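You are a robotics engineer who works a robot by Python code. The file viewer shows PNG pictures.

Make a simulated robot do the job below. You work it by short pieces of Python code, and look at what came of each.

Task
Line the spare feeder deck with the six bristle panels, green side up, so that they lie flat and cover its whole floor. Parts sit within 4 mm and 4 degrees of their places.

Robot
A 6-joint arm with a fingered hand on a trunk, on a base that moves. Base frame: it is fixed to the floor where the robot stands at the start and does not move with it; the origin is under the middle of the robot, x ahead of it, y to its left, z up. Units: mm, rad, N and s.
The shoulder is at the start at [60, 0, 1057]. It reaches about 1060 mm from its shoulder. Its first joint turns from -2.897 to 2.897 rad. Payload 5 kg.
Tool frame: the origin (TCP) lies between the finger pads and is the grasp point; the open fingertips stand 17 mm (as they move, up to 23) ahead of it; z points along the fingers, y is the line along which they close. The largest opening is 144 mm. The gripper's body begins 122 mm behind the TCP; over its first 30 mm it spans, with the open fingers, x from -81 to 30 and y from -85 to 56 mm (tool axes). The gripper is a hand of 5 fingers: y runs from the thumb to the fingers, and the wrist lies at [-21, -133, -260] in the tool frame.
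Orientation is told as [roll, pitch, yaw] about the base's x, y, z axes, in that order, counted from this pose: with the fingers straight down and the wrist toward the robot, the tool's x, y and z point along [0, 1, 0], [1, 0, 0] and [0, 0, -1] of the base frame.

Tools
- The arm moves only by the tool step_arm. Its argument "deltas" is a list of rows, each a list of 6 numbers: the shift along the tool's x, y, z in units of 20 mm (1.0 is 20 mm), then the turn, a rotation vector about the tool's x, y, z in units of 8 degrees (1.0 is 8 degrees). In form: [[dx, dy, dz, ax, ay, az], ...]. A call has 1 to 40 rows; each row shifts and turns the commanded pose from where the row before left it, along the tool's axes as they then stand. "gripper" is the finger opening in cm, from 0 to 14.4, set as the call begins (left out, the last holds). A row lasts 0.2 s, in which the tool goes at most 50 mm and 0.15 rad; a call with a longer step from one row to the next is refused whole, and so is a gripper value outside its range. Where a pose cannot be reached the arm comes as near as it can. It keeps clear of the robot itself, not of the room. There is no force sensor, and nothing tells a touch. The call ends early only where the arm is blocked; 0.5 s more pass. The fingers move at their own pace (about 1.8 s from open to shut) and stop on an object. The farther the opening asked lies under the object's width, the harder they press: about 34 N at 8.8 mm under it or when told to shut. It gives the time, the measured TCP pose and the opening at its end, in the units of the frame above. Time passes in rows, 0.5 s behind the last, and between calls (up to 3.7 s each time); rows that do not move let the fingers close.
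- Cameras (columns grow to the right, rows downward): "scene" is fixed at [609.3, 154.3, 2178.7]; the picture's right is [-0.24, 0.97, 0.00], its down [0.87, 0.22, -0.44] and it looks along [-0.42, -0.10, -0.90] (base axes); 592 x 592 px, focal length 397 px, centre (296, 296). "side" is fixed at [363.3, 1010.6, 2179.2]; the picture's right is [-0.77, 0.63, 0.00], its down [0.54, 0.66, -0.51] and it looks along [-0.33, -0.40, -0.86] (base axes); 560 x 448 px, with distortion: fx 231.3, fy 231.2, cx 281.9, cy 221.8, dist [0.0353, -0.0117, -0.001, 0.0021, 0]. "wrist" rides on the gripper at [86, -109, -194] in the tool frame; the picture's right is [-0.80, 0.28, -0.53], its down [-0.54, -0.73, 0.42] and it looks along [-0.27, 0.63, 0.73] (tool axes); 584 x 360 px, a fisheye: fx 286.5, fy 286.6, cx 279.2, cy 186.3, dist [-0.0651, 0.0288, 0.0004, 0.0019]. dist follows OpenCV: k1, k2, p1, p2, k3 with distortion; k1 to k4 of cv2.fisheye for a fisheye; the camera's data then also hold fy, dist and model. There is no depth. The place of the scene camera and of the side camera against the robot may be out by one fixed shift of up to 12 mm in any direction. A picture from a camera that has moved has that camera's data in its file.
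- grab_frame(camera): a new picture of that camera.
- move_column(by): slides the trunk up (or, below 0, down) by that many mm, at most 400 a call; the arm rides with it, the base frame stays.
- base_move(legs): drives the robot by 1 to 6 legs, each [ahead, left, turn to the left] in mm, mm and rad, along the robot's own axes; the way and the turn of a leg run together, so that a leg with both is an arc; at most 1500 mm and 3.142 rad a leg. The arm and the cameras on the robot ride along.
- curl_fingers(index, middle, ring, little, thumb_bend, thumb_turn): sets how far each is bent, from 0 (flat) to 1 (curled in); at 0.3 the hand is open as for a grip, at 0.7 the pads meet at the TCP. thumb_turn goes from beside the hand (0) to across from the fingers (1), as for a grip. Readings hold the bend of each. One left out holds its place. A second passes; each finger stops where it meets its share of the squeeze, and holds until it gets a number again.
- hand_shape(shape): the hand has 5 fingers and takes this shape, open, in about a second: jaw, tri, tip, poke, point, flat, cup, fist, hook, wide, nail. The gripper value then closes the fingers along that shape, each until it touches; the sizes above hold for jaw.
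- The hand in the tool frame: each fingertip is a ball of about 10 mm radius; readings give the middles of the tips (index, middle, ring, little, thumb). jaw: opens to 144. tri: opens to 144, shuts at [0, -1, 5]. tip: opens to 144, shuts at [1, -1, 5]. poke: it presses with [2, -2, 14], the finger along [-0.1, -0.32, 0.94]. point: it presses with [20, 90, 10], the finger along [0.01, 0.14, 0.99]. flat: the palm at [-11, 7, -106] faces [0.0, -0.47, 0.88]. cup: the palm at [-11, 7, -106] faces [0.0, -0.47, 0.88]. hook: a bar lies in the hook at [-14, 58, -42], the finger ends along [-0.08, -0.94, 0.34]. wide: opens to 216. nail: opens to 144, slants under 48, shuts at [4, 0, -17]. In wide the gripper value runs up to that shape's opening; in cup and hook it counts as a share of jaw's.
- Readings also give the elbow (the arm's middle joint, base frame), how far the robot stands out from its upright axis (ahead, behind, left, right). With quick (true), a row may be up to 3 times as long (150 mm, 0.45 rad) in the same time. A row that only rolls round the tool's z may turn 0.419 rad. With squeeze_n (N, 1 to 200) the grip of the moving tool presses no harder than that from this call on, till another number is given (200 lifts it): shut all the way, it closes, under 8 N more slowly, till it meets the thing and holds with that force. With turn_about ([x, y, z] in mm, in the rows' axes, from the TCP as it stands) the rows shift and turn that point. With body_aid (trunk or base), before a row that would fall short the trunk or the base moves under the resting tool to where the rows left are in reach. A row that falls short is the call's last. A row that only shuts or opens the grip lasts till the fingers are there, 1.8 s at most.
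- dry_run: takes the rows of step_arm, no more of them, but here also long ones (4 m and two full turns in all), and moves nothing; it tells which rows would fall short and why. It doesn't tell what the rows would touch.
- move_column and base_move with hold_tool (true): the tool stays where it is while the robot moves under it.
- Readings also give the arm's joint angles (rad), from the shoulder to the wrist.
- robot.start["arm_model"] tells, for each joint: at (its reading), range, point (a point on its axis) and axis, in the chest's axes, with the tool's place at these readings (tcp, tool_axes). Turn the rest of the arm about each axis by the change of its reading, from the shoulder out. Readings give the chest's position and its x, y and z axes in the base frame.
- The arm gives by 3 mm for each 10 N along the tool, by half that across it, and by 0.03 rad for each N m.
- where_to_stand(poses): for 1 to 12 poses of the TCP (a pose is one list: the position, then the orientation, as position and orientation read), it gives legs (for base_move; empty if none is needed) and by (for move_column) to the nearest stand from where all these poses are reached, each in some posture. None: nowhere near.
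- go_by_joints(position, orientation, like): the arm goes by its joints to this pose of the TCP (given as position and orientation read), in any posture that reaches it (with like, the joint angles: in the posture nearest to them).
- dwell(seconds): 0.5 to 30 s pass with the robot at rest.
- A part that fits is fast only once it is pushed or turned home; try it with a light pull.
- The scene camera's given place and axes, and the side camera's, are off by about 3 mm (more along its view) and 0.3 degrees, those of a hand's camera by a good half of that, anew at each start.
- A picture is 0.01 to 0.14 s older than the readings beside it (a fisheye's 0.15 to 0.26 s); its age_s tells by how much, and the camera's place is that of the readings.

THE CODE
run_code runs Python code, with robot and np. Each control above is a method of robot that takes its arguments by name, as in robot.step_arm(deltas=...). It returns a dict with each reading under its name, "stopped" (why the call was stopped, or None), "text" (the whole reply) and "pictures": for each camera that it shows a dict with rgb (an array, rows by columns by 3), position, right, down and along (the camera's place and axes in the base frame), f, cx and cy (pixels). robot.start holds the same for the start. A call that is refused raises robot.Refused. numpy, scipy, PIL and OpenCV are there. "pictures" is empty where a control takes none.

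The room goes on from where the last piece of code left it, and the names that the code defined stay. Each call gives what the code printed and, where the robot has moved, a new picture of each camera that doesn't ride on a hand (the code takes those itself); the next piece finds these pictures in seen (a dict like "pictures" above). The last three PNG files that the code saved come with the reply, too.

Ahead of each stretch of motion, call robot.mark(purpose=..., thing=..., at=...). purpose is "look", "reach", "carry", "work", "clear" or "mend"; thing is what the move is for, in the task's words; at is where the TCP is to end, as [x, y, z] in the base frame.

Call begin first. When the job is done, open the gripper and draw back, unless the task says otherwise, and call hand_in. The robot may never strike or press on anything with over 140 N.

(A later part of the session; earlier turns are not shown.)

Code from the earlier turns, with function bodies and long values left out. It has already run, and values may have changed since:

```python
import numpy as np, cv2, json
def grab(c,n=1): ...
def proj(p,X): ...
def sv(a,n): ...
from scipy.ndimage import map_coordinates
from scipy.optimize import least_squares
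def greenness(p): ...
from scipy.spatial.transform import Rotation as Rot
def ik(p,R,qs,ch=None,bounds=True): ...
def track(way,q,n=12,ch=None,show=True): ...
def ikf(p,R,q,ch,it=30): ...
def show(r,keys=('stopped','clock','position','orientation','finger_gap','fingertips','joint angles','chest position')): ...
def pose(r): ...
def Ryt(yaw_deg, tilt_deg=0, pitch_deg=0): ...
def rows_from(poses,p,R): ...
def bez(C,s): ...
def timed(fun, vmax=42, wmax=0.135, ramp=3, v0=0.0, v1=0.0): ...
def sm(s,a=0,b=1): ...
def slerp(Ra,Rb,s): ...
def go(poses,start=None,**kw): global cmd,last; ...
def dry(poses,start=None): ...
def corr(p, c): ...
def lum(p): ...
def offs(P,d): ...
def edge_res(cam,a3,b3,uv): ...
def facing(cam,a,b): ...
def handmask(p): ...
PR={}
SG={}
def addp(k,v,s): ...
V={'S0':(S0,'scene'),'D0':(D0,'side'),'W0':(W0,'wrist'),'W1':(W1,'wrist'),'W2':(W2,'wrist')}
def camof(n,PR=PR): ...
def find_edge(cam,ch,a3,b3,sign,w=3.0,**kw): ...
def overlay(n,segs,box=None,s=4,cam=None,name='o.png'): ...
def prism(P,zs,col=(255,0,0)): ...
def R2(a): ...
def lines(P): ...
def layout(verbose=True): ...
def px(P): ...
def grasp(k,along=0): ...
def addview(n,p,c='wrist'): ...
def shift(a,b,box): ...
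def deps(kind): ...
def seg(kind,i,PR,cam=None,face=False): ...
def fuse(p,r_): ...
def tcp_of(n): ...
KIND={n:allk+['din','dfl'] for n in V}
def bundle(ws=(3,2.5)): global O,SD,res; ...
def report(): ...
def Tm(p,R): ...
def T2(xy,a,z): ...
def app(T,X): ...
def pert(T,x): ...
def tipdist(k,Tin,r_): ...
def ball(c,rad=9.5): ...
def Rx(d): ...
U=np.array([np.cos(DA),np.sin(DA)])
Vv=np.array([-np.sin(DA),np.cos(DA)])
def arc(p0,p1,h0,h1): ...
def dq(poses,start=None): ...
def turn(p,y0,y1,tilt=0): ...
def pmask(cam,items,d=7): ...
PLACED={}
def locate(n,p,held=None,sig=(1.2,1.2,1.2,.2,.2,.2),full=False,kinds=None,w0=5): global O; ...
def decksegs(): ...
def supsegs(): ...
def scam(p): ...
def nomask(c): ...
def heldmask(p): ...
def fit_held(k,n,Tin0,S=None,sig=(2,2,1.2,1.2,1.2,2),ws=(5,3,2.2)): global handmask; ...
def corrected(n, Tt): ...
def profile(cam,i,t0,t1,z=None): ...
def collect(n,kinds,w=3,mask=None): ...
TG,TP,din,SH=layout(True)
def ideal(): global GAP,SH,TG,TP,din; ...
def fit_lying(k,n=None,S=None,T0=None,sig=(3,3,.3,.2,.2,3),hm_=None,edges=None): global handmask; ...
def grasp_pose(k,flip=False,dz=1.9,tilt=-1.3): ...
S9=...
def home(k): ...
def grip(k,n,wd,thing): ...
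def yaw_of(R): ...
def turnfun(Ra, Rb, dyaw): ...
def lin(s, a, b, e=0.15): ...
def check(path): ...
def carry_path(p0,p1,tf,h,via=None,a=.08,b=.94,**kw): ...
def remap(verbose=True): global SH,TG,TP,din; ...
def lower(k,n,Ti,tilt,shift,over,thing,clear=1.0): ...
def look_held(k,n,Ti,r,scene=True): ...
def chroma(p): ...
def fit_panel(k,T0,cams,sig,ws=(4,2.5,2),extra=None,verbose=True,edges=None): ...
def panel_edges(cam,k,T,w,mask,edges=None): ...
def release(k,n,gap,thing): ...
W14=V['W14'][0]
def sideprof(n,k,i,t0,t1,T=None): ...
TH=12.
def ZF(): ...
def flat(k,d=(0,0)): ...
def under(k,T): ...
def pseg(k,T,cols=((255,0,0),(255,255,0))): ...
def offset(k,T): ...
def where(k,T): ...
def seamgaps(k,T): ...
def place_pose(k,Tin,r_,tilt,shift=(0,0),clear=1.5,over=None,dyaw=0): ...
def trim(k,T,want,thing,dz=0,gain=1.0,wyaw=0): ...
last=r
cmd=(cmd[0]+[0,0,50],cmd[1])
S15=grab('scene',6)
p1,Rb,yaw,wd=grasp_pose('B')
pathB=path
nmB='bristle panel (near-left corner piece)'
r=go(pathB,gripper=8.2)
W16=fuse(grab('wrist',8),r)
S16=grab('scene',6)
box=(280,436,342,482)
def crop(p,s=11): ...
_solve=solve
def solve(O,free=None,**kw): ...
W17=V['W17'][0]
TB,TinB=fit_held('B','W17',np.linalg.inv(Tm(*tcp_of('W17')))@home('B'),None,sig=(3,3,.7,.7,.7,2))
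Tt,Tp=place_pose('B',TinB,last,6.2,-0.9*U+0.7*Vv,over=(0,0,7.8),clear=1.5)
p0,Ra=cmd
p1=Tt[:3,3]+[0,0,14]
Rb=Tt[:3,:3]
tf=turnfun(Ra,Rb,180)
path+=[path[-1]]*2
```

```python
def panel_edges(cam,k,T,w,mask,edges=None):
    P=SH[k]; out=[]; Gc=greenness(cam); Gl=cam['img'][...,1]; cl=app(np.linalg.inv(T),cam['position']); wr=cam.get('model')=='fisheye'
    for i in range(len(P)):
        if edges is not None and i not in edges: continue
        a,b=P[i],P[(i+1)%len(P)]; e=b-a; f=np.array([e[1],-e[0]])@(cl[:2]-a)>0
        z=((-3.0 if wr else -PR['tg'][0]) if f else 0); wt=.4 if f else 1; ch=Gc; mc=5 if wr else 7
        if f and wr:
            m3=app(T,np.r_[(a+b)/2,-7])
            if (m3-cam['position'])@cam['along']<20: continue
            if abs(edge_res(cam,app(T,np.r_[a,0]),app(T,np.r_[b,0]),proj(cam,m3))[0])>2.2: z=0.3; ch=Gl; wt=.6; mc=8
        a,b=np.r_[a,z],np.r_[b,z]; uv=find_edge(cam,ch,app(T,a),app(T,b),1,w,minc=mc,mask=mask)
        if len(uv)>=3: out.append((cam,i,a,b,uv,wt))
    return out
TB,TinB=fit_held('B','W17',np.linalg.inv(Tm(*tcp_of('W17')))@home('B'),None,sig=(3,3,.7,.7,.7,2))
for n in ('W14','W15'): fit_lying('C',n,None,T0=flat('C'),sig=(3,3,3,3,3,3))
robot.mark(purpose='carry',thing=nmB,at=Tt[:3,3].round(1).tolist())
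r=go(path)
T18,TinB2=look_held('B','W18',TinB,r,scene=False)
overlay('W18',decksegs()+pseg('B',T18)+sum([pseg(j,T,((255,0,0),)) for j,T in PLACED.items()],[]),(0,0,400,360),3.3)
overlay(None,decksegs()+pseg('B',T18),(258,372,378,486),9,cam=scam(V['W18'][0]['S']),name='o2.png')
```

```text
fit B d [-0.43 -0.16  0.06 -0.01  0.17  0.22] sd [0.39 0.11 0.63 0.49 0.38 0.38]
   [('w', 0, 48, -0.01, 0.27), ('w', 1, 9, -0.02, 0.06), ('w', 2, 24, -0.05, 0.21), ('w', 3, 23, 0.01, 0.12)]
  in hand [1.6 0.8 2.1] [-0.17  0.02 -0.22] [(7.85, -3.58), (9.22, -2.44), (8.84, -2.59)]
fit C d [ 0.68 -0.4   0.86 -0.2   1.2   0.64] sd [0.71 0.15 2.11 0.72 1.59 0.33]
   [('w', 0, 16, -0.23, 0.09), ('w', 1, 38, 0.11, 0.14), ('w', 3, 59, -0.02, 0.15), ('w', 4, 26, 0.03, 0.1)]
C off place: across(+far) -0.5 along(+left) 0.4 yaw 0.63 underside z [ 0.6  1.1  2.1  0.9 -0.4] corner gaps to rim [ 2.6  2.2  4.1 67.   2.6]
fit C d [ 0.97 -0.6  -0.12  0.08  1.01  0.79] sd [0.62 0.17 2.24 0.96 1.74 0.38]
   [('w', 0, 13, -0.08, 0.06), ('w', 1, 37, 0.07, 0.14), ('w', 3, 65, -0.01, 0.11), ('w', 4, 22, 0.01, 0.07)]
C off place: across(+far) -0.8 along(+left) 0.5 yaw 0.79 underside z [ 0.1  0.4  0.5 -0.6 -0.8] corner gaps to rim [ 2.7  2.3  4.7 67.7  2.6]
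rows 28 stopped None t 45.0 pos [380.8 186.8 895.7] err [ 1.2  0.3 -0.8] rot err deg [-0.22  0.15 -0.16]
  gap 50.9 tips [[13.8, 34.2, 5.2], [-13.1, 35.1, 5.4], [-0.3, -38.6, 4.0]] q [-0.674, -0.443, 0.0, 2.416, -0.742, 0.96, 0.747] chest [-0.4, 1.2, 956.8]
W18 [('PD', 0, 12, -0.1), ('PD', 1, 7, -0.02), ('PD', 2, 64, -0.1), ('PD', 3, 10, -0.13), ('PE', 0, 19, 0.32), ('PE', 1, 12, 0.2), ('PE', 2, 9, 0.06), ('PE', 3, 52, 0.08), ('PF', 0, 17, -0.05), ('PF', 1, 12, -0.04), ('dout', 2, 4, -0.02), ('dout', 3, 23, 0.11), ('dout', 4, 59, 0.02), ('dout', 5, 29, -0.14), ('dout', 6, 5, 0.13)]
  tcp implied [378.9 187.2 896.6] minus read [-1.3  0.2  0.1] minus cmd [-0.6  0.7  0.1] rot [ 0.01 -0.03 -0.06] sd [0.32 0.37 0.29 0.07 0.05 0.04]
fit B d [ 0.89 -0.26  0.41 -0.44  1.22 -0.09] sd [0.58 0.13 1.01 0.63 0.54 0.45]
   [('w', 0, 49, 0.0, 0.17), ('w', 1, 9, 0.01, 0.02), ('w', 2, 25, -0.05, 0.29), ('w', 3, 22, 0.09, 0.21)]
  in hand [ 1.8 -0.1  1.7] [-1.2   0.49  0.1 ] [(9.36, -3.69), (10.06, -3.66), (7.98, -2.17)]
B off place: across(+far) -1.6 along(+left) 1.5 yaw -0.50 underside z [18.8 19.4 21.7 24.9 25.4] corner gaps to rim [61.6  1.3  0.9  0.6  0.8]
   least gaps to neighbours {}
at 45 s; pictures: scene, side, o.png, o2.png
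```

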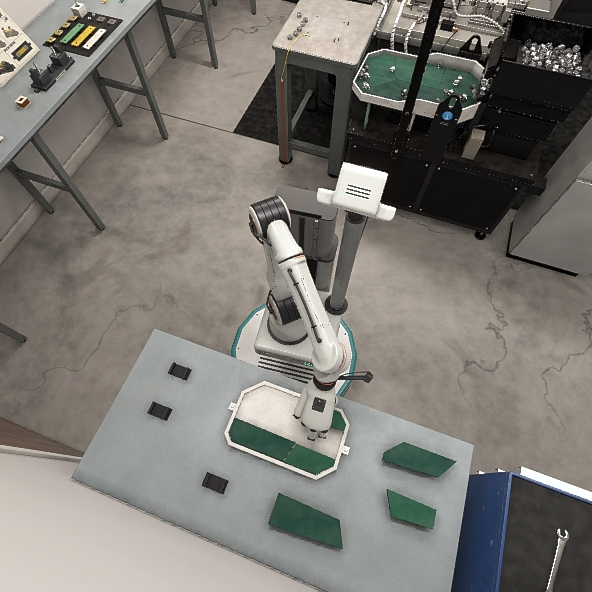

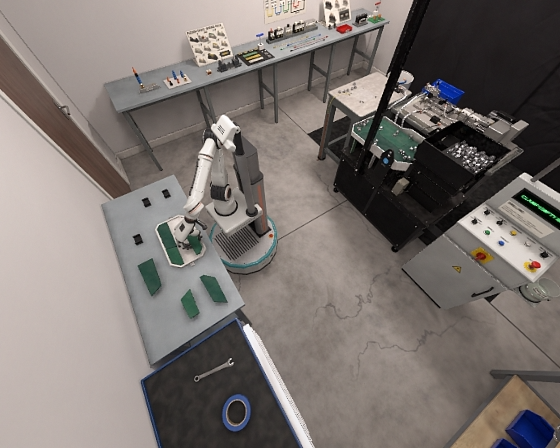

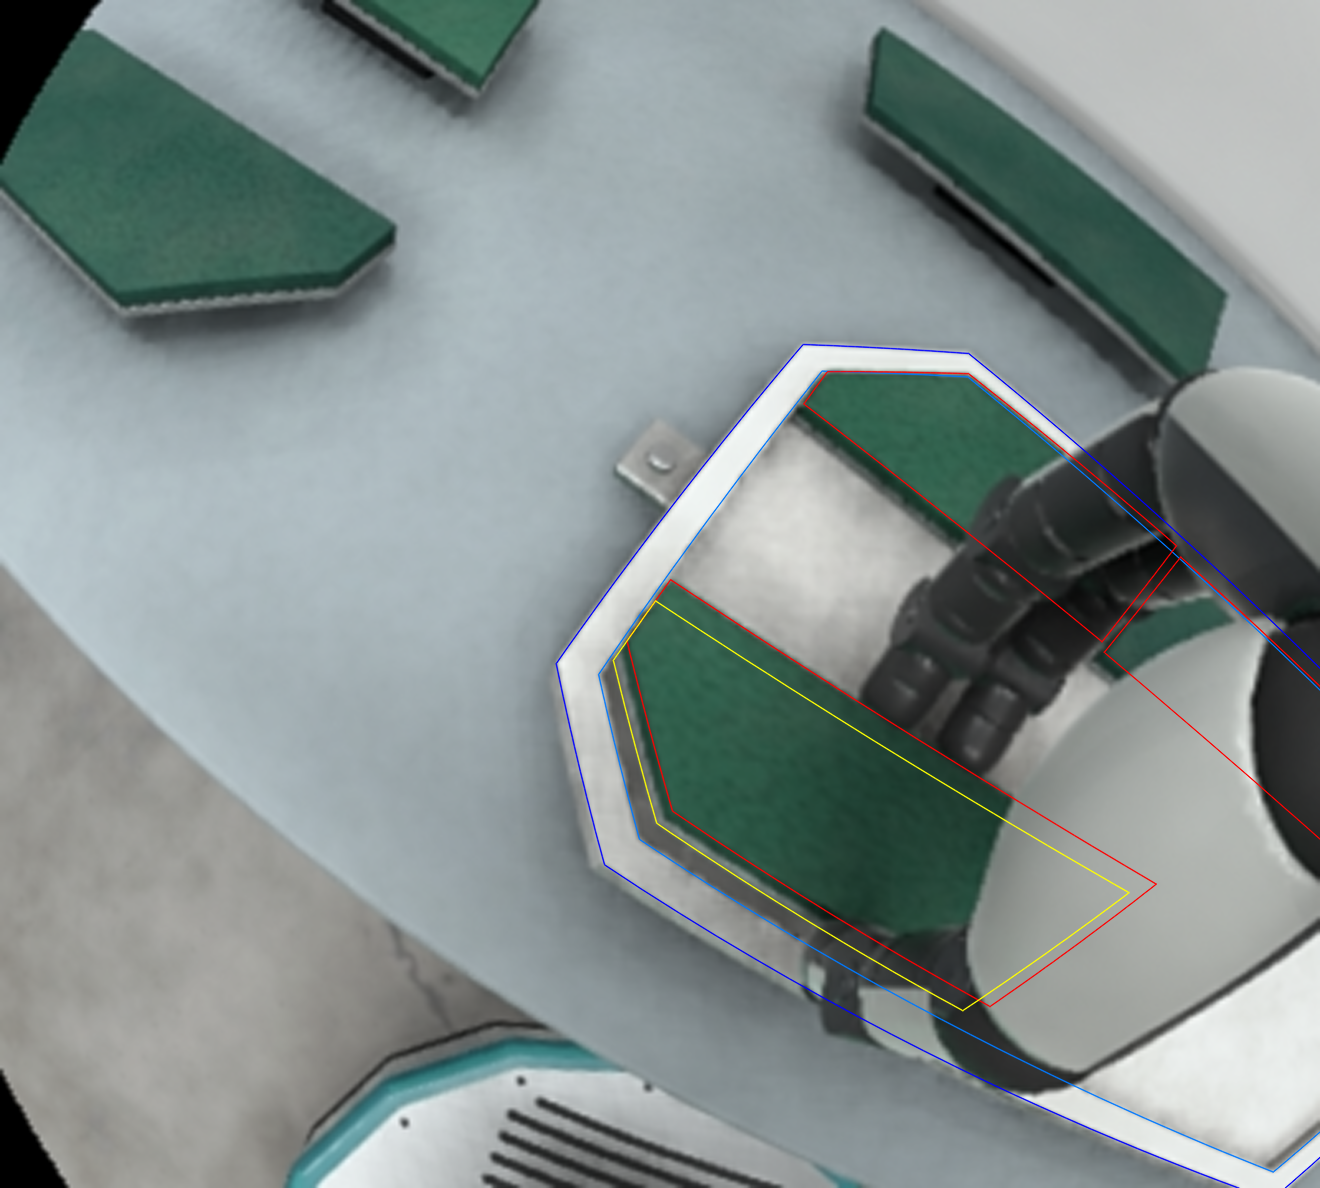

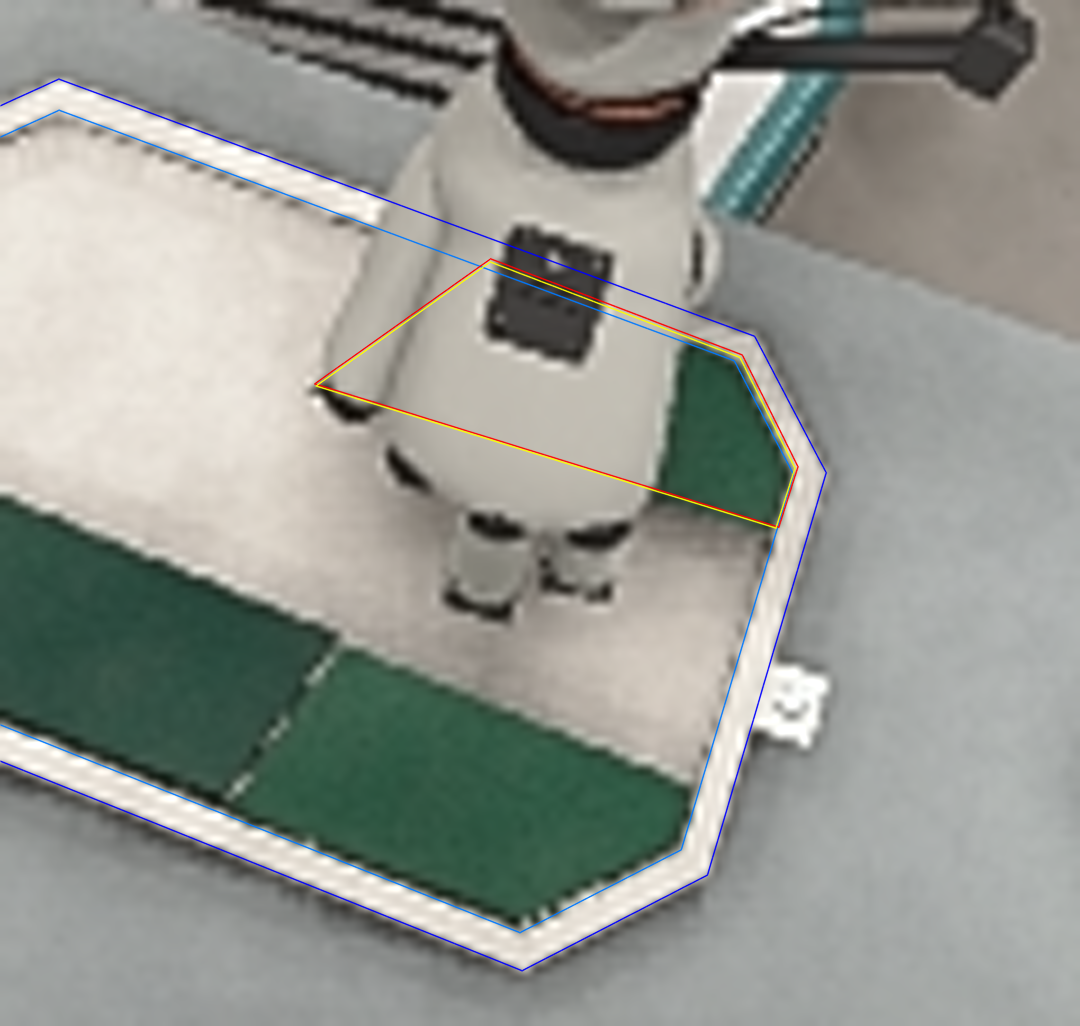

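```python
T18,TinB2=fit_held('B','W18',TinB2,V['W18'][0]['S'],sig=(2,2,.8,.8,.8,2)); where('B',T18)
def lower(k,n,Ti,tilt,shift,over,thing,clear=1.5,dyaw=0):
    Tt,Tp=place_pose(k,Ti,last,tilt,shift,over=over,clear=clear,dyaw=dyaw); where(k,Tp); seamgaps(k,Tp)
    p1,Rb=corrected(n,Tt); p0,Ra=cmd; print('move',(p1-p0).round(1),np.degrees(Rot.from_matrix(Rb@Ra.T).as_rotvec()).round(2))
    path=[(p0+(p1-p0)*[a,a,b],slerp(Ra,Rb,a)) for a,b in ((.7,.28),(1,.68),(1,.93),(1,1),(1,1),(1,1))]
    robot.mark(purpose='carry',thing=thing,at=p1.round(1).tolist()); return go(path)
r=lower('B','W18',TinB2,6.0,-1.0*U+0.7*Vv,(0,0,7.8),nmB)
T19,TinB3=look_held('B','W19',TinB2,r)
overlay('W19',decksegs()+pseg('B',T19),(140,140,340,345),5)
```

```text
fit B d [-1.17  0.1  -2.07  1.1   0.72 -0.72] sd [0.31 0.13 0.53 0.52 0.43 0.38]
   [('w', 0, 49, -0.04, 0.17), ('w', 1, 9, 0.14, 0.09), ('w', 2, 24, -0.25, 0.17), ('w', 3, 23, 0.45, 0.27), ('s', 0, 6, -0.12, 0.07), ('s', 1, 5, -0.45, 0.05), ('s', 2, 15, -0.45, 0.03), ('s', 3, 3, -0.11, 0.04)]
  in hand [1.8 1.1 3.8] [-0.76 -1.06  0.73] [(8.01, -1.84), (9.05, -2.31), (9.09, 0.39)]
B off place: across(+far) -0.5 along(+left) 1.3 yaw -1.23 underside z [18.7 15.9 18.  21.4 23.5] corner gaps to rim [61.8  1.7  1.3  1.7  1.4]
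tip clearances [2.1 1.5 2.6] underside above floor [2.7 2.6 4.8 8.  8.7] tcp [378.5 186.3 882.2] [ 0.6  6.9 -2.1]
B off place: across(+far) -1.0 along(+left) 0.7 yaw 0.01 underside z [2.7 2.6 4.8 8.  8.7] corner gaps to rim [63.   1.9  1.4  1.5  1.8]
   least gaps to neighbours {}
move [ -0.4  -0.8 -14.4] [0.94 0.43 1.15]
rows 6 stopped None t 46.3 pos [379.5 187.5 882.6] err [0.3 1.9 0.6] rot err deg [-0.24  0.02 -0.32]
  gap 50.9 tips [[13.8, 34.2, 5.2], [-13.1, 35.1, 5.4], [-0.3, -38.6, 4.0]] q [-0.653, -0.44, 0.0, 2.445, -0.707, 0.892, 0.742] chest [-0.5, 1.2, 956.8]
W19 [('PD', 0, 3, -0.21), ('PD', 1, 6, -0.01), ('PD', 2, 65, -0.06), ('PD', 3, 9, -0.12), ('PE', 0, 20, 0.28), ('PE', 2, 9, 0.13), ('PE', 3, 51, -0.0), ('PF', 0, 12, 0.0), ('PF', 1, 8, 0.04), ('dout', 3, 24, 0.09), ('dout', 4, 61, 0.03), ('dout', 5, 31, 0.01), ('dout', 6, 17, 0.04)]
  tcp implied [379.8 186.2 883.4] minus read [ 0.7 -1.1 -0. ] minus cmd [0.6 0.6 1.4] rot [ 0.03 -0.05 -0.05] sd [0.32 0.37 0.31 0.07 0.05 0.04]
fit B d [-0.03 -0.02 -0.08 -1.17  0.27  0.35] sd [0.36 0.12 0.66 0.63 0.47 0.43]
   [('w', 0, 48, -0.02, 0.2), ('w', 1, 9, 0.14, 0.08), ('w', 2, 24, -0.26, 0.21), ('w', 3, 24, 0.27, 0.31), ('s', 0, 6, -0.38, 0.03), ('s', 1, 5, -0.37, 0.04), ('s', 2, 15, -0.16, 0.08), ('s', 3, 3, 0.04, 0.12)]
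  in hand [1.8 1.1 3.9] [-0.22  1.17 -0.37] [(8.05, -2.13), (8.92, -2.06), (9.15, 0.66)]
B off place: across(+far) 0.3 along(+left) 1.0 yaw 0.25 underside z [ 2.2  5.5  7.6 10.1  8.8] corner gaps to rim [64.6  1.5  1.6  2.3  3.2]
   least gaps to neighbours {}
at 46 s; pictures: scene, side, o.png
```

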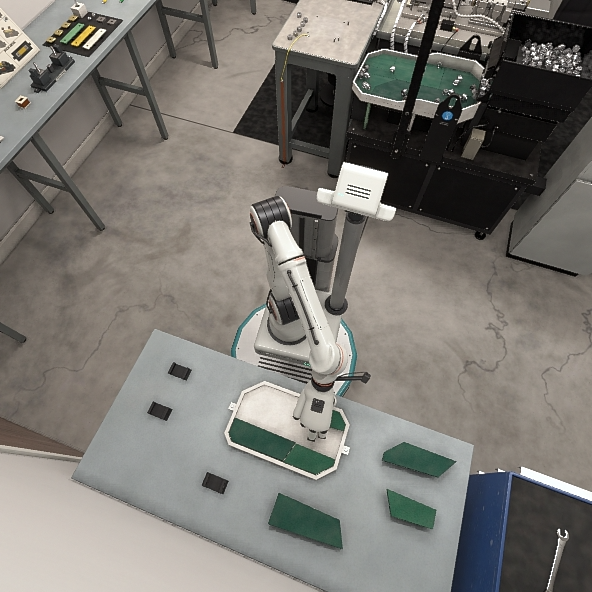

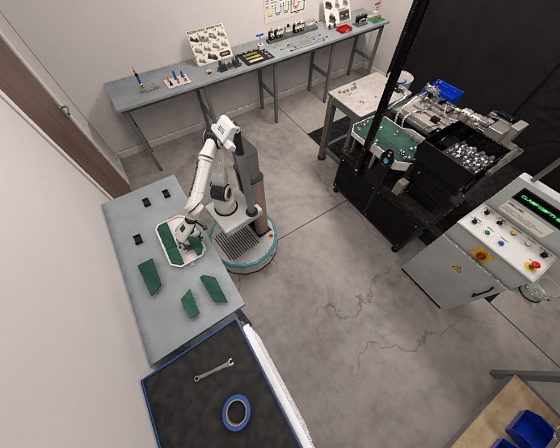

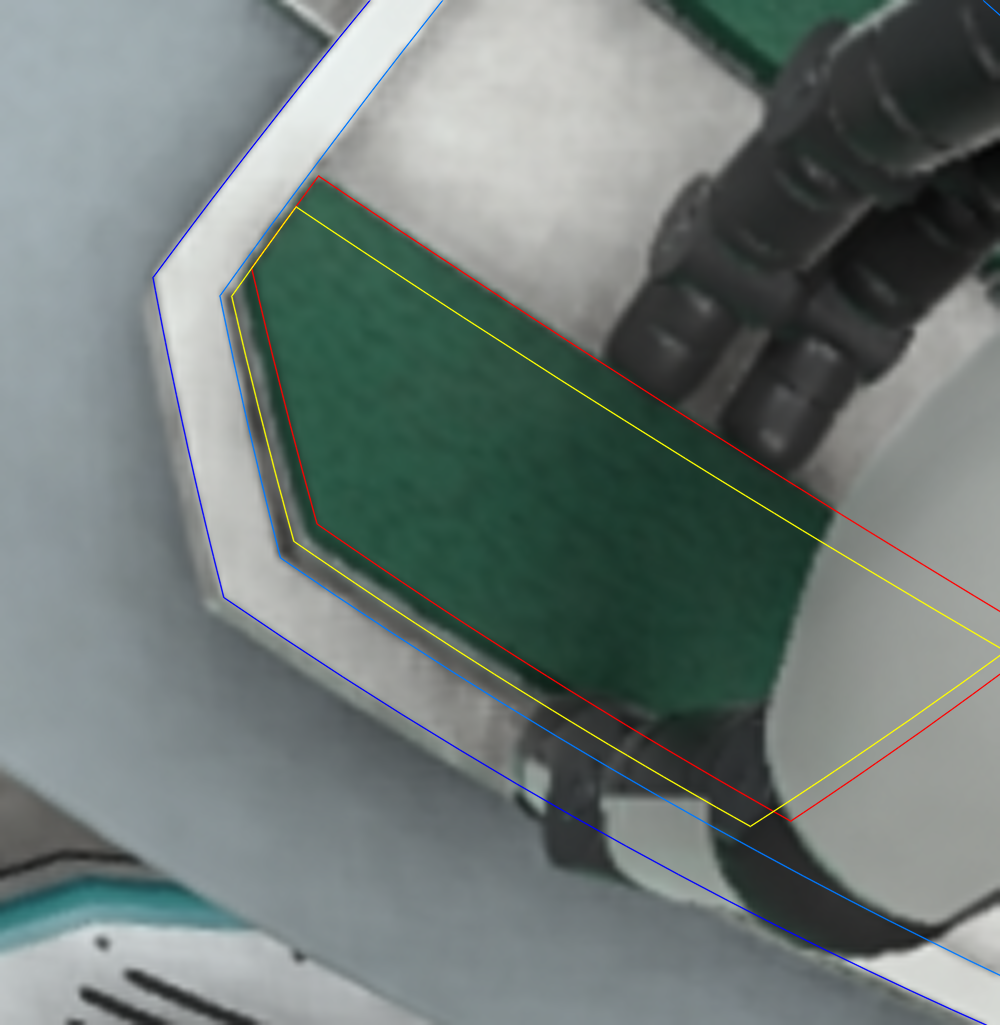

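```python
def fit_panel(k,T0,cams,sig,ws=(4,2.5,2),extra=None,verbose=True,edges=None):
    x=np.zeros(7); masks=[handmask(c)|c.get('mask',np.zeros(c['img'].shape[:2],np.uint8)) for c in cams]; sg=np.r_[sig,.12]
    for w in ws:
        E=[]
        for c,m in zip(cams,masks): E+=panel_edges(c,k,pert(T0,x),w if c.get('model')=='fisheye' else min(w,2.2),m,edges)
        def f(x,parts=False):
            T=pert(T0,x); rs=[edge_res(c,app(T,a),app(T,b),uv)+(0 if c.get('model')=='fisheye' else 0.2+x[6]) for c,i,a,b,uv,wt in E]
            if parts: return rs
            rs=[q/(1+(q/.5)**2)**.25*e[5]/.25/np.sqrt(max(1,len(q)/6)) for q,e in zip(rs,E)]
            return np.concatenate(rs+[x/sg]+([extra(T)] if extra else []))
        r=least_squares(f,x); x=r.x
    sd=np.sqrt(np.diag(np.linalg.inv(r.jac.T@r.jac)))
    if verbose:
        print('fit',k,'d',x.round(2),'sd',sd.round(2)); print('  ',[(('w' if e[0].get('model')=='fisheye' else 's'),e[1],len(q),float(np.median(q).round(2)),float(q.std().round(2))) for e,q in zip(E,f(x,True))])
    return pert(T0,x)
T19,TinB3=fit_held('B','W19',TinB,V['W19'][0]['S'],sig=(2,2,.8,.8,.8,2)); where('B',T19)
release('B','W20',6.4,nmB)
fit_lying('B','W20',None);
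```

```text
fit B d [ 0.63 -0.37  0.12 -0.29  1.09 -0.63  0.11] sd [0.33 0.12 0.55 0.49 0.41 0.37 0.07]
   [('w', 0, 49, 0.01, 0.2), ('w', 1, 9, 0.07, 0.1), ('w', 2, 25, -0.18, 0.25), ('w', 3, 24, 0.34, 0.33), ('s', 0, 6, 0.19, 0.04), ('s', 1, 5, -0.1, 0.04), ('s', 2, 15, -0.08, 0.07), ('s', 3, 3, 0.04, 0.11)]
  in hand [1.9 0.1 2. ] [-1.07  0.34  0.64] [(9.0, -3.3), (9.96, -3.33), (8.17, -1.97)]
B off place: across(+far) -0.6 along(+left) 1.0 yaw 0.09 underside z [ 4.1  6.7  9.2 12.3 11.6] corner gaps to rim [63.3  1.6  1.5  1.6  2.2]
rows 3 stopped None t 48.2 pos [379.5 187.6 882.9] err [0.3 2.  0.9] rot err deg [-0.24 -0.1  -0.32]
  gap 63.1 tips [[13.1, 42.2, 6.3], [-12.1, 42.2, 6.4], [-0.6, -44.1, 4.2]] q [-0.653, -0.44, 0.0, 2.445, -0.707, 0.894, 0.742] chest [-0.5, 1.2, 956.8]
W20 [('PD', 0, 4, -0.32), ('PD', 1, 6, 0.04), ('PD', 2, 65, -0.07), ('PD', 3, 9, -0.0), ('PE', 0, 20, 0.34), ('PE', 1, 7, 0.33), ('PE', 2, 9, 0.12), ('PE', 3, 51, 0.06), ('PF', 0, 12, -0.03), ('PF', 1, 8, -0.07), ('dout', 3, 24, 0.07), ('dout', 4, 61, 0.04), ('dout', 5, 31, -0.05), ('dout', 6, 22, 0.05)]
  tcp implied [379.8 186.2 883.2] minus read [ 0.7 -1.3 -0.6] minus cmd [0.7 0.5 1.2] rot [ 0.03  0.02 -0.05] sd [0.31 0.36 0.3  0.07 0.05 0.04]
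fit B d [-0.85 -0.38  1.58  1.19 -1.08  0.04 -0.01] sd [0.41 0.19 1.09 1.07 0.96 0.54 0.07]
   [('w', 0, 50, -0.01, 0.07), ('w', 1, 10, -0.0, 0.07), ('w', 2, 24, 0.05, 0.24), ('w', 3, 27, -0.08, 0.11), ('s', 0, 6, 0.02, 0.05), ('s', 1, 5, -0.0, 0.01), ('s', 2, 15, -0.06, 0.04), ('s', 3, 3, 0.11, 0.13)]
B off place: across(+far) 0.6 along(+left) 0.2 yaw 0.03 underside z [ 3.1 -0.5 -0.2  1.   3.1] corner gaps to rim [64.8  2.4  2.4  2.9  3.3]
fit B d [-1.32 -0.22  0.08  0.03  0.01  0.59 -0.03] sd [0.17 0.09 0.27 0.19 0.19 0.2  0.06]
   [('w', 0, 50, -0.01, 0.08), ('w', 1, 10, 0.02, 0.05), ('w', 2, 24, 0.09, 0.25), ('w', 3, 27, -0.19, 0.12), ('s', 0, 6, -0.0, 0.05), ('s', 1, 5, -0.05, 0.01), ('s', 2, 15, -0.03, 0.08), ('s', 3, 3, 0.21, 0.15)]
B off place: across(+far) 1.3 along(+left) 0.4 yaw 0.59 underside z [0.1 0.  0.  0.  0.1] corner gaps to rim [66.4  2.1  2.3  3.1  4.4]
   least gaps to neighbours {}
fit B d [-0.04 -0.01 -0.03  0.04  0.01 -0.    0.  ] sd [0.18 0.09 0.29 0.2  0.19 0.21 0.12]
   [('w', 0, 50, -0.02, 0.08), ('w', 1, 10, 0.0, 0.05), ('w', 2, 24, 0.09, 0.25), ('w', 3, 27, -0.16, 0.12)]
B off place: across(+far) 1.3 along(+left) 0.4 yaw 0.59 underside z [ 0.2 -0.  -0.  -0.   0.1] corner gaps to rim [66.4  2.   2.3  3.2  4.4]
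at 48 s; pictures: scene, side, o.png
```

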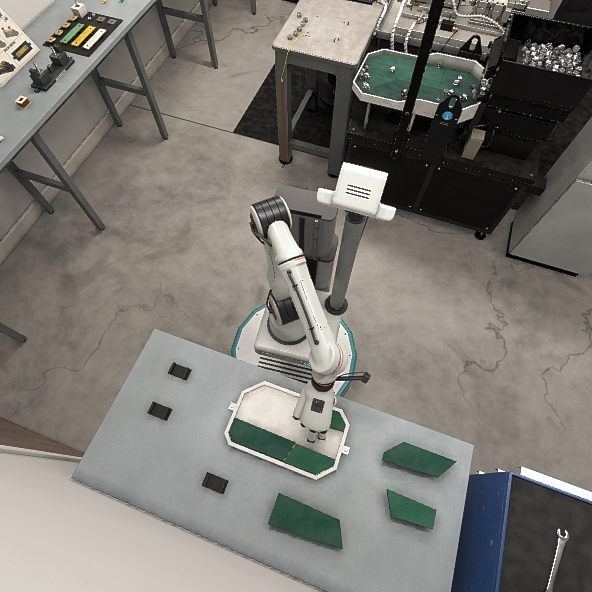

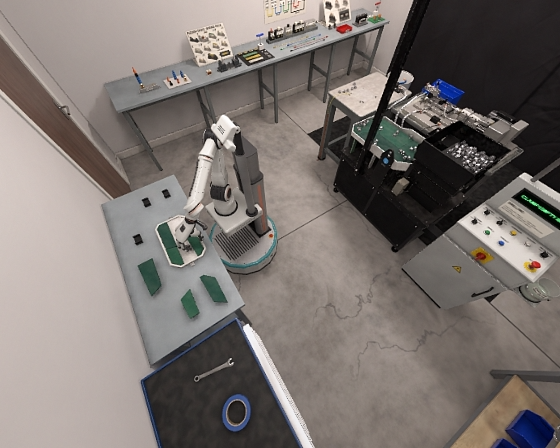

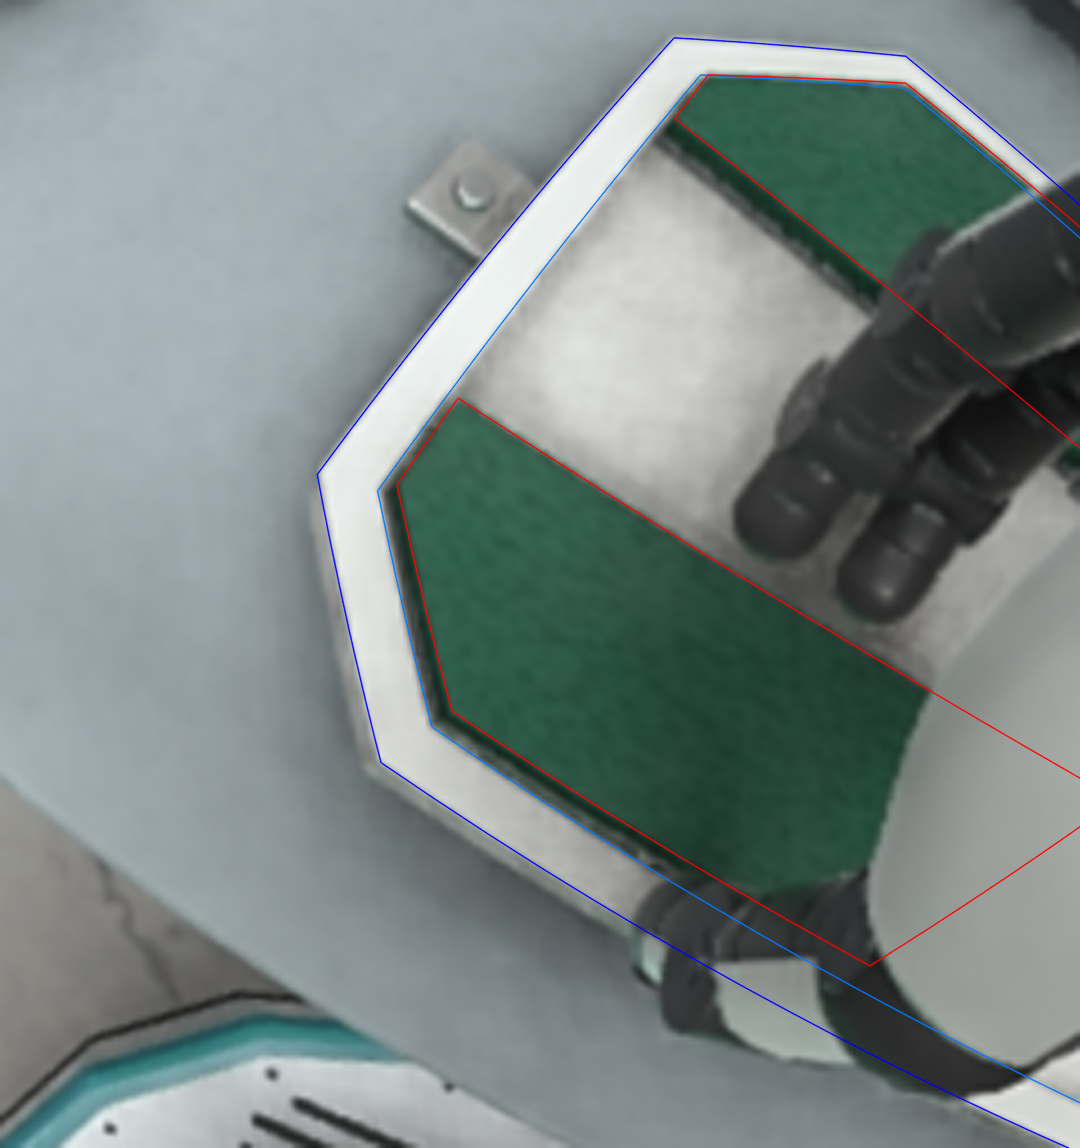

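```python
def nudge_plan(k,n,want):
    Ti=np.linalg.inv(Tm(*tcp_of(n)))@PLACED[k]; td=tipdist(k,Ti,last); d,a=offset(k,PLACED[k])
    free=np.mean([td[0][0],td[1][0]])-9.6; trav=free+abs(d@U-want); print('tips',td,'free %.1f travel %.1f'%(free,trav)); return trav
trav=nudge_plan('B','W20',-2.0)
p0,Ra=cmd; p1=p0-np.r_[U*trav,0.5]
robot.mark(purpose='work',thing=nmB,at=p1.round(1).tolist())
r=go([(p0+(p1-p0)*a,Ra) for a in (.45,.8,1,1)])
robot.mark(purpose='clear',thing=nmB,at=(p1+[4,0,45]).round(1).tolist())
r=go([(p1+np.r_[U*a,h],Ra) for a,h in ((1.5,4),(3,18),(4,36),(4,45))])
W21=fuse(grab('wrist',8),r); S21=grab('scene',6)
locate('W21',W21,sig=(2,2,4,.2,.2,.2),w0=6); PLACED['B']=fit_lying('B','W21',S21,T0=flat('B',-2*U))
PLACED['A']=fit_lying('A','W21',S21,hm_=handmask)
overlay('W21',decksegs()+sum([pseg(j,T,((255,0,0),)) for j,T in PLACED.items()],[]),(140,90,360,345),4.5)
```

```text
tips [(15.93, -1.09), (15.71, -1.43), (14.07, 11.0)] free 6.2 travel 9.5
rows 4 stopped None t 49.3 pos [371.1 187.7 883.1] err [1.4 1.  1.6] rot err deg [-0.19 -0.33 -0.39]
  gap 64.9 tips [[12.4, 43.6, 5.8], [-13.3, 43.1, 4.7], [-0.6, -44.1, 4.2]] q [-0.677, -0.461, 0.0, 2.461, -0.723, 0.911, 0.764] chest [-0.4, 1.2, 956.8]
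rows 4 stopped None t 50.6 pos [374.7 188.9 927.4] err [1.  2.7 0.9] rot err deg [-0.19 -0.1  -0.33]
  gap 64.2 tips [[12.0, 41.9, 6.8], [-12.9, 41.6, 5.5], [-0.6, -44.1, 4.2]] q [-0.672, -0.492, 0.0, 2.368, -0.707, 1.042, 0.642] chest [-0.5, 1.2, 956.8]
W21 [('PD', 0, 48, -0.39), ('PD', 2, 61, -0.1), ('PD', 3, 10, -0.13), ('PE', 0, 30, 0.19), ('PE', 1, 20, 0.09), ('PE', 2, 8, 0.05), ('PE', 3, 50, 0.05), ('PE', 4, 12, 0.01), ('PF', 0, 33, -0.16), ('PF', 1, 15, -0.03), ('PF', 2, 8, -0.06), ('dout', 2, 6, 0.02), ('dout', 3, 22, 0.05), ('dout', 4, 54, 0.01), ('dout', 5, 25, 0.01), ('dout', 6, 24, 0.08)]
  tcp implied [374.1 188.4 926.4] minus read [-0.1 -0.7 -2.3] minus cmd [ 0.4  2.1 -0.2] rot [ 0.11 -0.11 -0.08] sd [0.32 0.44 0.36 0.08 0.05 0.04]
fit B d [-1.43 -0.33 -0.08  0.04  0.02 -0.07  0.07] sd [0.17 0.11 0.28 0.2  0.2  0.2  0.07]
   [('w', 0, 53, 0.01, 0.07), ('w', 1, 8, 0.02, 0.08), ('w', 2, 20, 0.05, 0.19), ('w', 3, 25, 0.37, 0.11), ('s', 0, 10, 0.19, 0.3), ('s', 1, 5, 0.02, 0.02), ('s', 2, 15, -0.1, 0.04)]
B off place: across(+far) -0.6 along(+left) 0.5 yaw -0.07 underside z [-0.  -0.1 -0.1 -0.1 -0.1] corner gaps to rim [63.4  2.2  1.9  1.9  1.9]
fit A d [-0.69  0.06  0.02 -0.04 -0.02 -0.15  0.06] sd [0.25 0.17 0.24 0.19 0.18 0.28 0.06]
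   [('w', 0, 12, -0.07, 0.03), ('w', 1, 25, -0.01, 0.07), ('w', 3, 12, 0.05, 0.07), ('w', 4, 18, -0.09, 0.06), ('s', 0, 4, -0.0, 0.03), ('s', 1, 19, 0.04, 0.14), ('s', 2, 9, -0.14, 0.07), ('s', 3, 16, 0.15, 0.11), ('s', 4, 8, 0.13, 0.14)]
A off place: across(+far) -0.2 along(+left) 1.4 yaw 1.35 underside z [-0.  -0.   0.   0.1  0. ] corner gaps to rim [ 1.5  1.9 64.2  1.1  1.8]
at 51 s; pictures: scene, side, o.png
```

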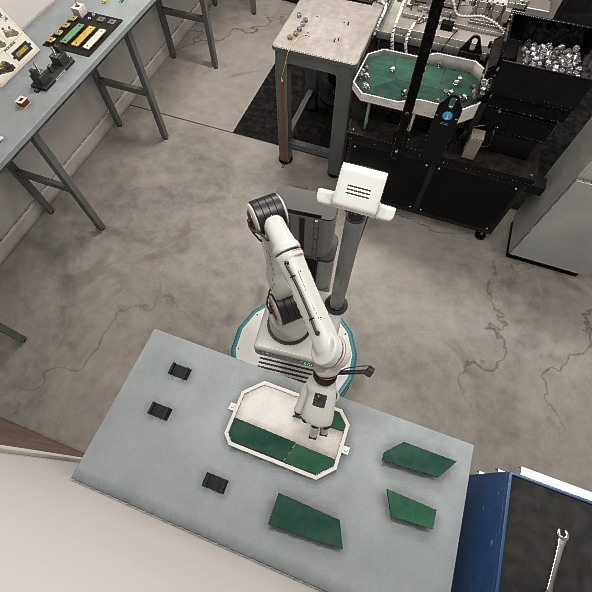

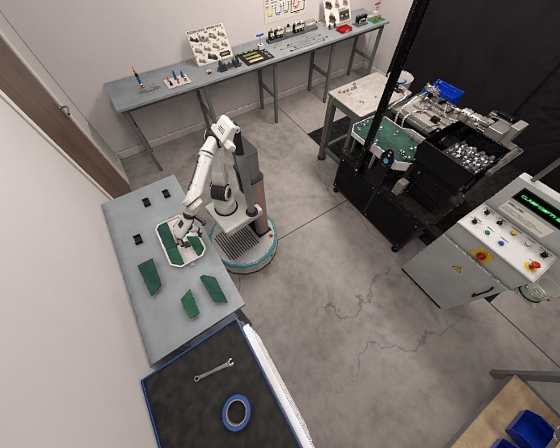

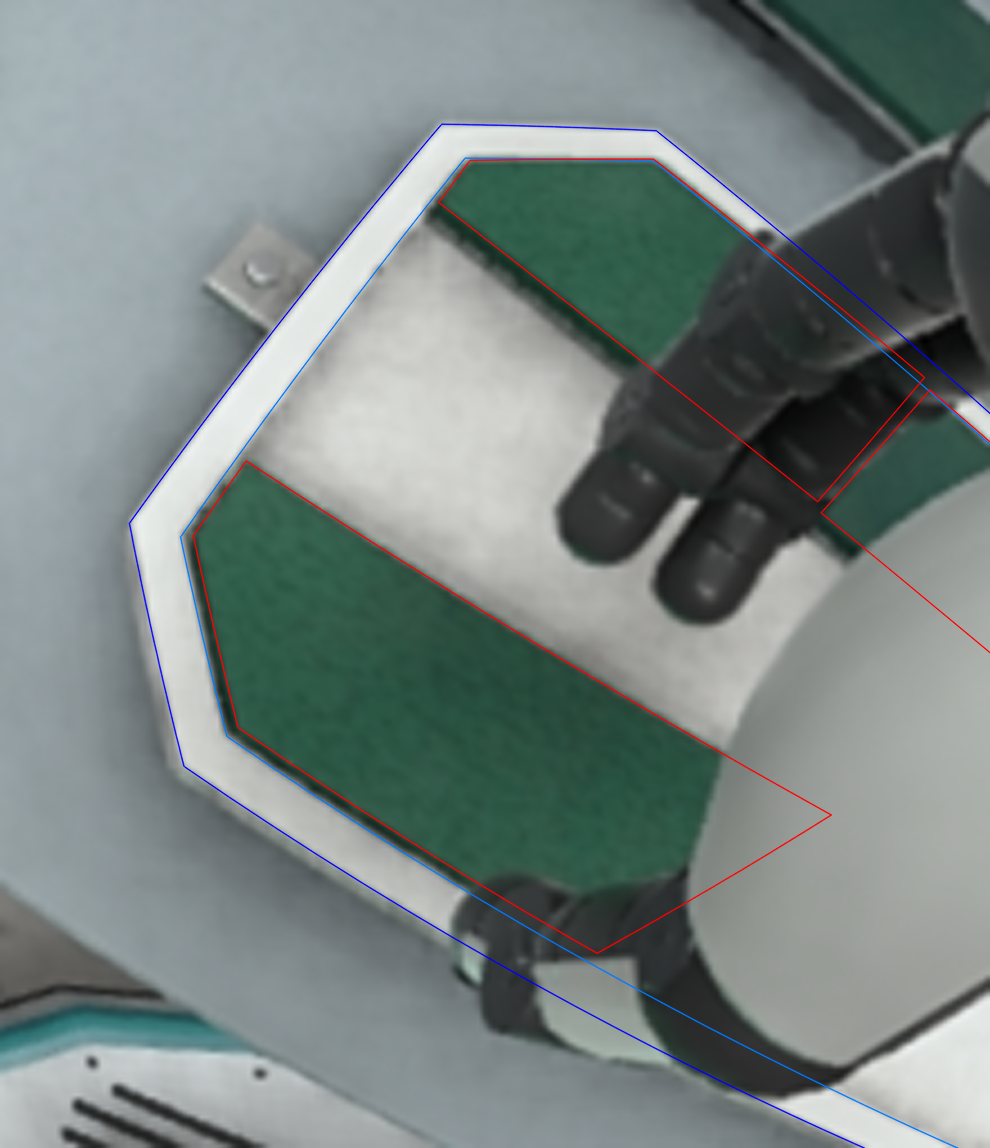

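```python
def hprof(n,k,i,t0,t1,T,ss=np.arange(-3,9.1,.5)):
    cam=camof(n); P=SH[k]; a,b=P[i],P[(i+1)%len(P)]; e=(b-a)/np.linalg.norm(b-a); nn=np.array([e[1],-e[0]]); cl=app(np.linalg.inv(T),cam['position'])
    tn=nn@(cl[:2]-a)/cl[2]; out=[]
    for ch in (0,1,2):
        v=np.mean([map_coordinates(cam['img'][...,ch],proj(cam,app(T,np.c_[a+(b-a)*t+ss[:,None]*nn,np.zeros(len(ss))]))[:,::-1].T,order=3) for t in np.linspace(t0,t1,12)],0); out.append(' '.join('%3d'%x for x in v))
    print(n,k,i,'tan %.2f'%tn,'expect green to %.1f grey to %.1f'%(7*tn,12*tn),'\n   R',out[0],'\n   G',out[1],'\n   B',out[2])
print('    ',' '.join('%3.0f'%(x*10) for x in np.arange(-3,9.1,.5)))
hprof('W17','B',3,.1,.4,TB); hprof('W17','B',2,.4,.9,TB); hprof('W17','B',1,.2,.8,TB)
hprof('W9','C',4,.2,.8,home('C')); hprof('W9','C',0,.2,.8,home('C')); hprof('W9','C',1,.05,.3,home('C')); hprof('W9','C',3,.6,.95,home('C'))
hprof('W20','B',1,.2,.8,flat('B',1.3*U+.4*Vv)); hprof('W21','B',3,.05,.4,PLACED['B']); hprof('W21','B',2,.2,.8,PLACED['B']); hprof('W21','B',0,.6,.9,PLACED['B'])
sv(cv2.resize(W21['img'][175:300,160:260],None,fx=9,fy=9,interpolation=cv2.INTER_CUBIC)*1.15,'w.png')
sv(cv2.resize(W14['img'][90:150,200:330],None,fx=10,fy=10,interpolation=cv2.INTER_CUBIC),'w2.png')
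sv(cv2.resize(V['W19'][0]['img'][290:360,320:430],None,fx=10,fy=10,interpolation=cv2.INTER_CUBIC),'w3.png')
```

```text
-30 -25 -20 -15 -10  -5   0   5  10  15  20  25  30  35  40  45  50  55  60  65  70  75  80  85  90
W17 B 3 tan 0.44 expect green to 3.1 grey to 5.3 
   R  29  30  30  31  30  26  20  16  13  13  14  16  22  33  45  51  47  37  28  24  24  24  25  26  28 
   G  59  59  59  59  57  52  44  37  33  32  30  30  33  41  50  55  50  40  31  27  28  28  29  30  32 
   B  46  47  47  47  45  41  34  28  25  24  24  24  28  38  49  54  50  40  31  27  27  28  29  30  32
W17 B 2 tan 0.41 expect green to 2.9 grey to 5.0 
   R  38  38  39  39  38  33  25  18  15  16  18  22  30  43  55  59  56  49  45  43  42  42  42  44  46 
   G  77  77  77  76  73  66  55  45  38  36  35  35  40  50  60  63  59  53  49  47  46  46  47  48  51 
   B  61  61  61  61  58  52  42  33  29  27  28  30  36  47  58  62  59  53  48  46  46  46  46  48  51
W17 B 1 tan -0.01 expect green to -0.1 grey to -0.1 
   R  52  52  52  51  49  51  67  98 128 144 147 146 145 145 145 146 147 147 148 148 149 149 149 149 149 
   G  92  91  90  88  83  80  90 115 141 154 155 154 153 153 153 154 154 155 155 156 157 157 157 157 157 
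   B  74  74  73  72  68  68  81 110 139 154 157 156 155 155 155 156 156 157 158 158 159 159 159 159 159
W9 C 4 tan -0.05 expect green to -0.4 grey to -0.7 
   R  51  51  51  50  50  53  67  90 108 115 115 116 117 119 121 122 123 124 126 127 128 129 130 131 132 
   G  84  84  83  82  79  79  89 107 121 125 125 125 127 129 130 132 133 134 136 137 138 140 141 142 143 
   B  74  73  73  72  70  72  84 105 121 127 127 128 129 132 133 135 136 138 139 141 142 143 144 146 147
W9 C 0 tan 0.29 expect green to 2.0 grey to 3.5 
   R  43  43  43  43  43  41  37  32  33  46  74 101 108 106 104 104 105 106 107 108 109 111 113 115 117 
   G  78  78  78  78  77  74  68  60  56  65  88 111 116 113 112 112 114 115 116 117 118 120 123 125 126 
   B  68  68  68  68  68  65  59  53  50  61  86 110 117 114 114 115 116 118 119 120 121 123 126 128 130
W9 C 1 tan 0.37 expect green to 2.6 grey to 4.4 
   R  40  40  40  40  40  39  36  31  28  28  36  55  80  97  98  89  81  78  78  79  80  81  81  82  84 
   G  70  70  70  70  70  70  66  59  53  50  54  69  90 104 103  94  87  84  85  86  87  87  88  89  91 
   B  61  61  61  61  62  61  57  51  46  44  49  65  88 103 104  96  88  86  87  89  89  90  91  92  94
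W9 C 3 tan -0.72 expect green to -5.1 grey to -8.7 
   R  46  46  46  46  48  53  64  80  93 101 104 105 105 105 105 105 106 107 108 109 109 109 109 109 109 
   G  77  77  76  74  74  76  85  97 107 112 114 114 114 113 113 114 114 115 116 117 118 118 118 118 118 
   B  67  66  66  65  66  70  80  94 106 113 116 116 116 116 116 116 117 118 119 120 121 121 121 121 121
W20 B 1 tan -0.02 expect green to -0.1 grey to -0.2 
   R  59  58  59  59  59  59  63  75  93 118 153 189 214 224 225 225 226 228 229 230 231 232 232 233 233 
   G 103 102 102 100  96  90  86  90 102 123 155 191 217 226 228 229 230 232 234 235 236 237 237 238 238 
   B  83  83  82  81  79  75  74  81  96 118 151 187 213 223 225 226 227 229 231 233 234 234 235 235 235
W21 B 3 tan 0.24 expect green to 1.7 grey to 2.9 
   R  45  46  47  48  49  48  42  34  30  37  57  89 123 151 167 174 176 178 181 183 184 184 185 186 186 
   G  87  88  89  89  89  85  76  63  53  54  69  96 127 154 169 176 178 180 182 184 185 186 187 188 188 
   B  70  70  71  72  72  69  61  50  42  45  63  91 123 150 166 172 175 176 179 180 182 183 183 184 184
W21 B 2 tan 0.25 expect green to 1.7 grey to 3.0 
   R  48  48  48  49  48  44  38  32  34  50  80 120 160 188 202 206 207 207 209 210 212 213 214 214 215 
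   G  94  94  93  92  89  82  71  59  55  65  90 127 164 191 204 208 209 209 211 212 214 215 216 217 217 
   B  75  75  75  74  72  66  57  48  46  57  85 122 160 187 201 205 205 206 207 208 210 211 212 213 213
W21 B 0 tan -0.44 expect green to -3.0 grey to -5.2 
   R  47  47  47  48  53  65  86 110 131 146 154 158 159 160 161 163 166 170 173 176 179 181 182 184 185 
   G  85  84  82  81  82  90 105 124 141 152 158 159 160 160 161 163 166 170 174 177 180 181 183 184 186 
   B  68  68  67  66  69  78  95 115 134 147 153 156 156 157 158 160 163 166 170 173 176 178 179 180 182
at 51 s; pictures: w.png, w2.png, w3.png
```

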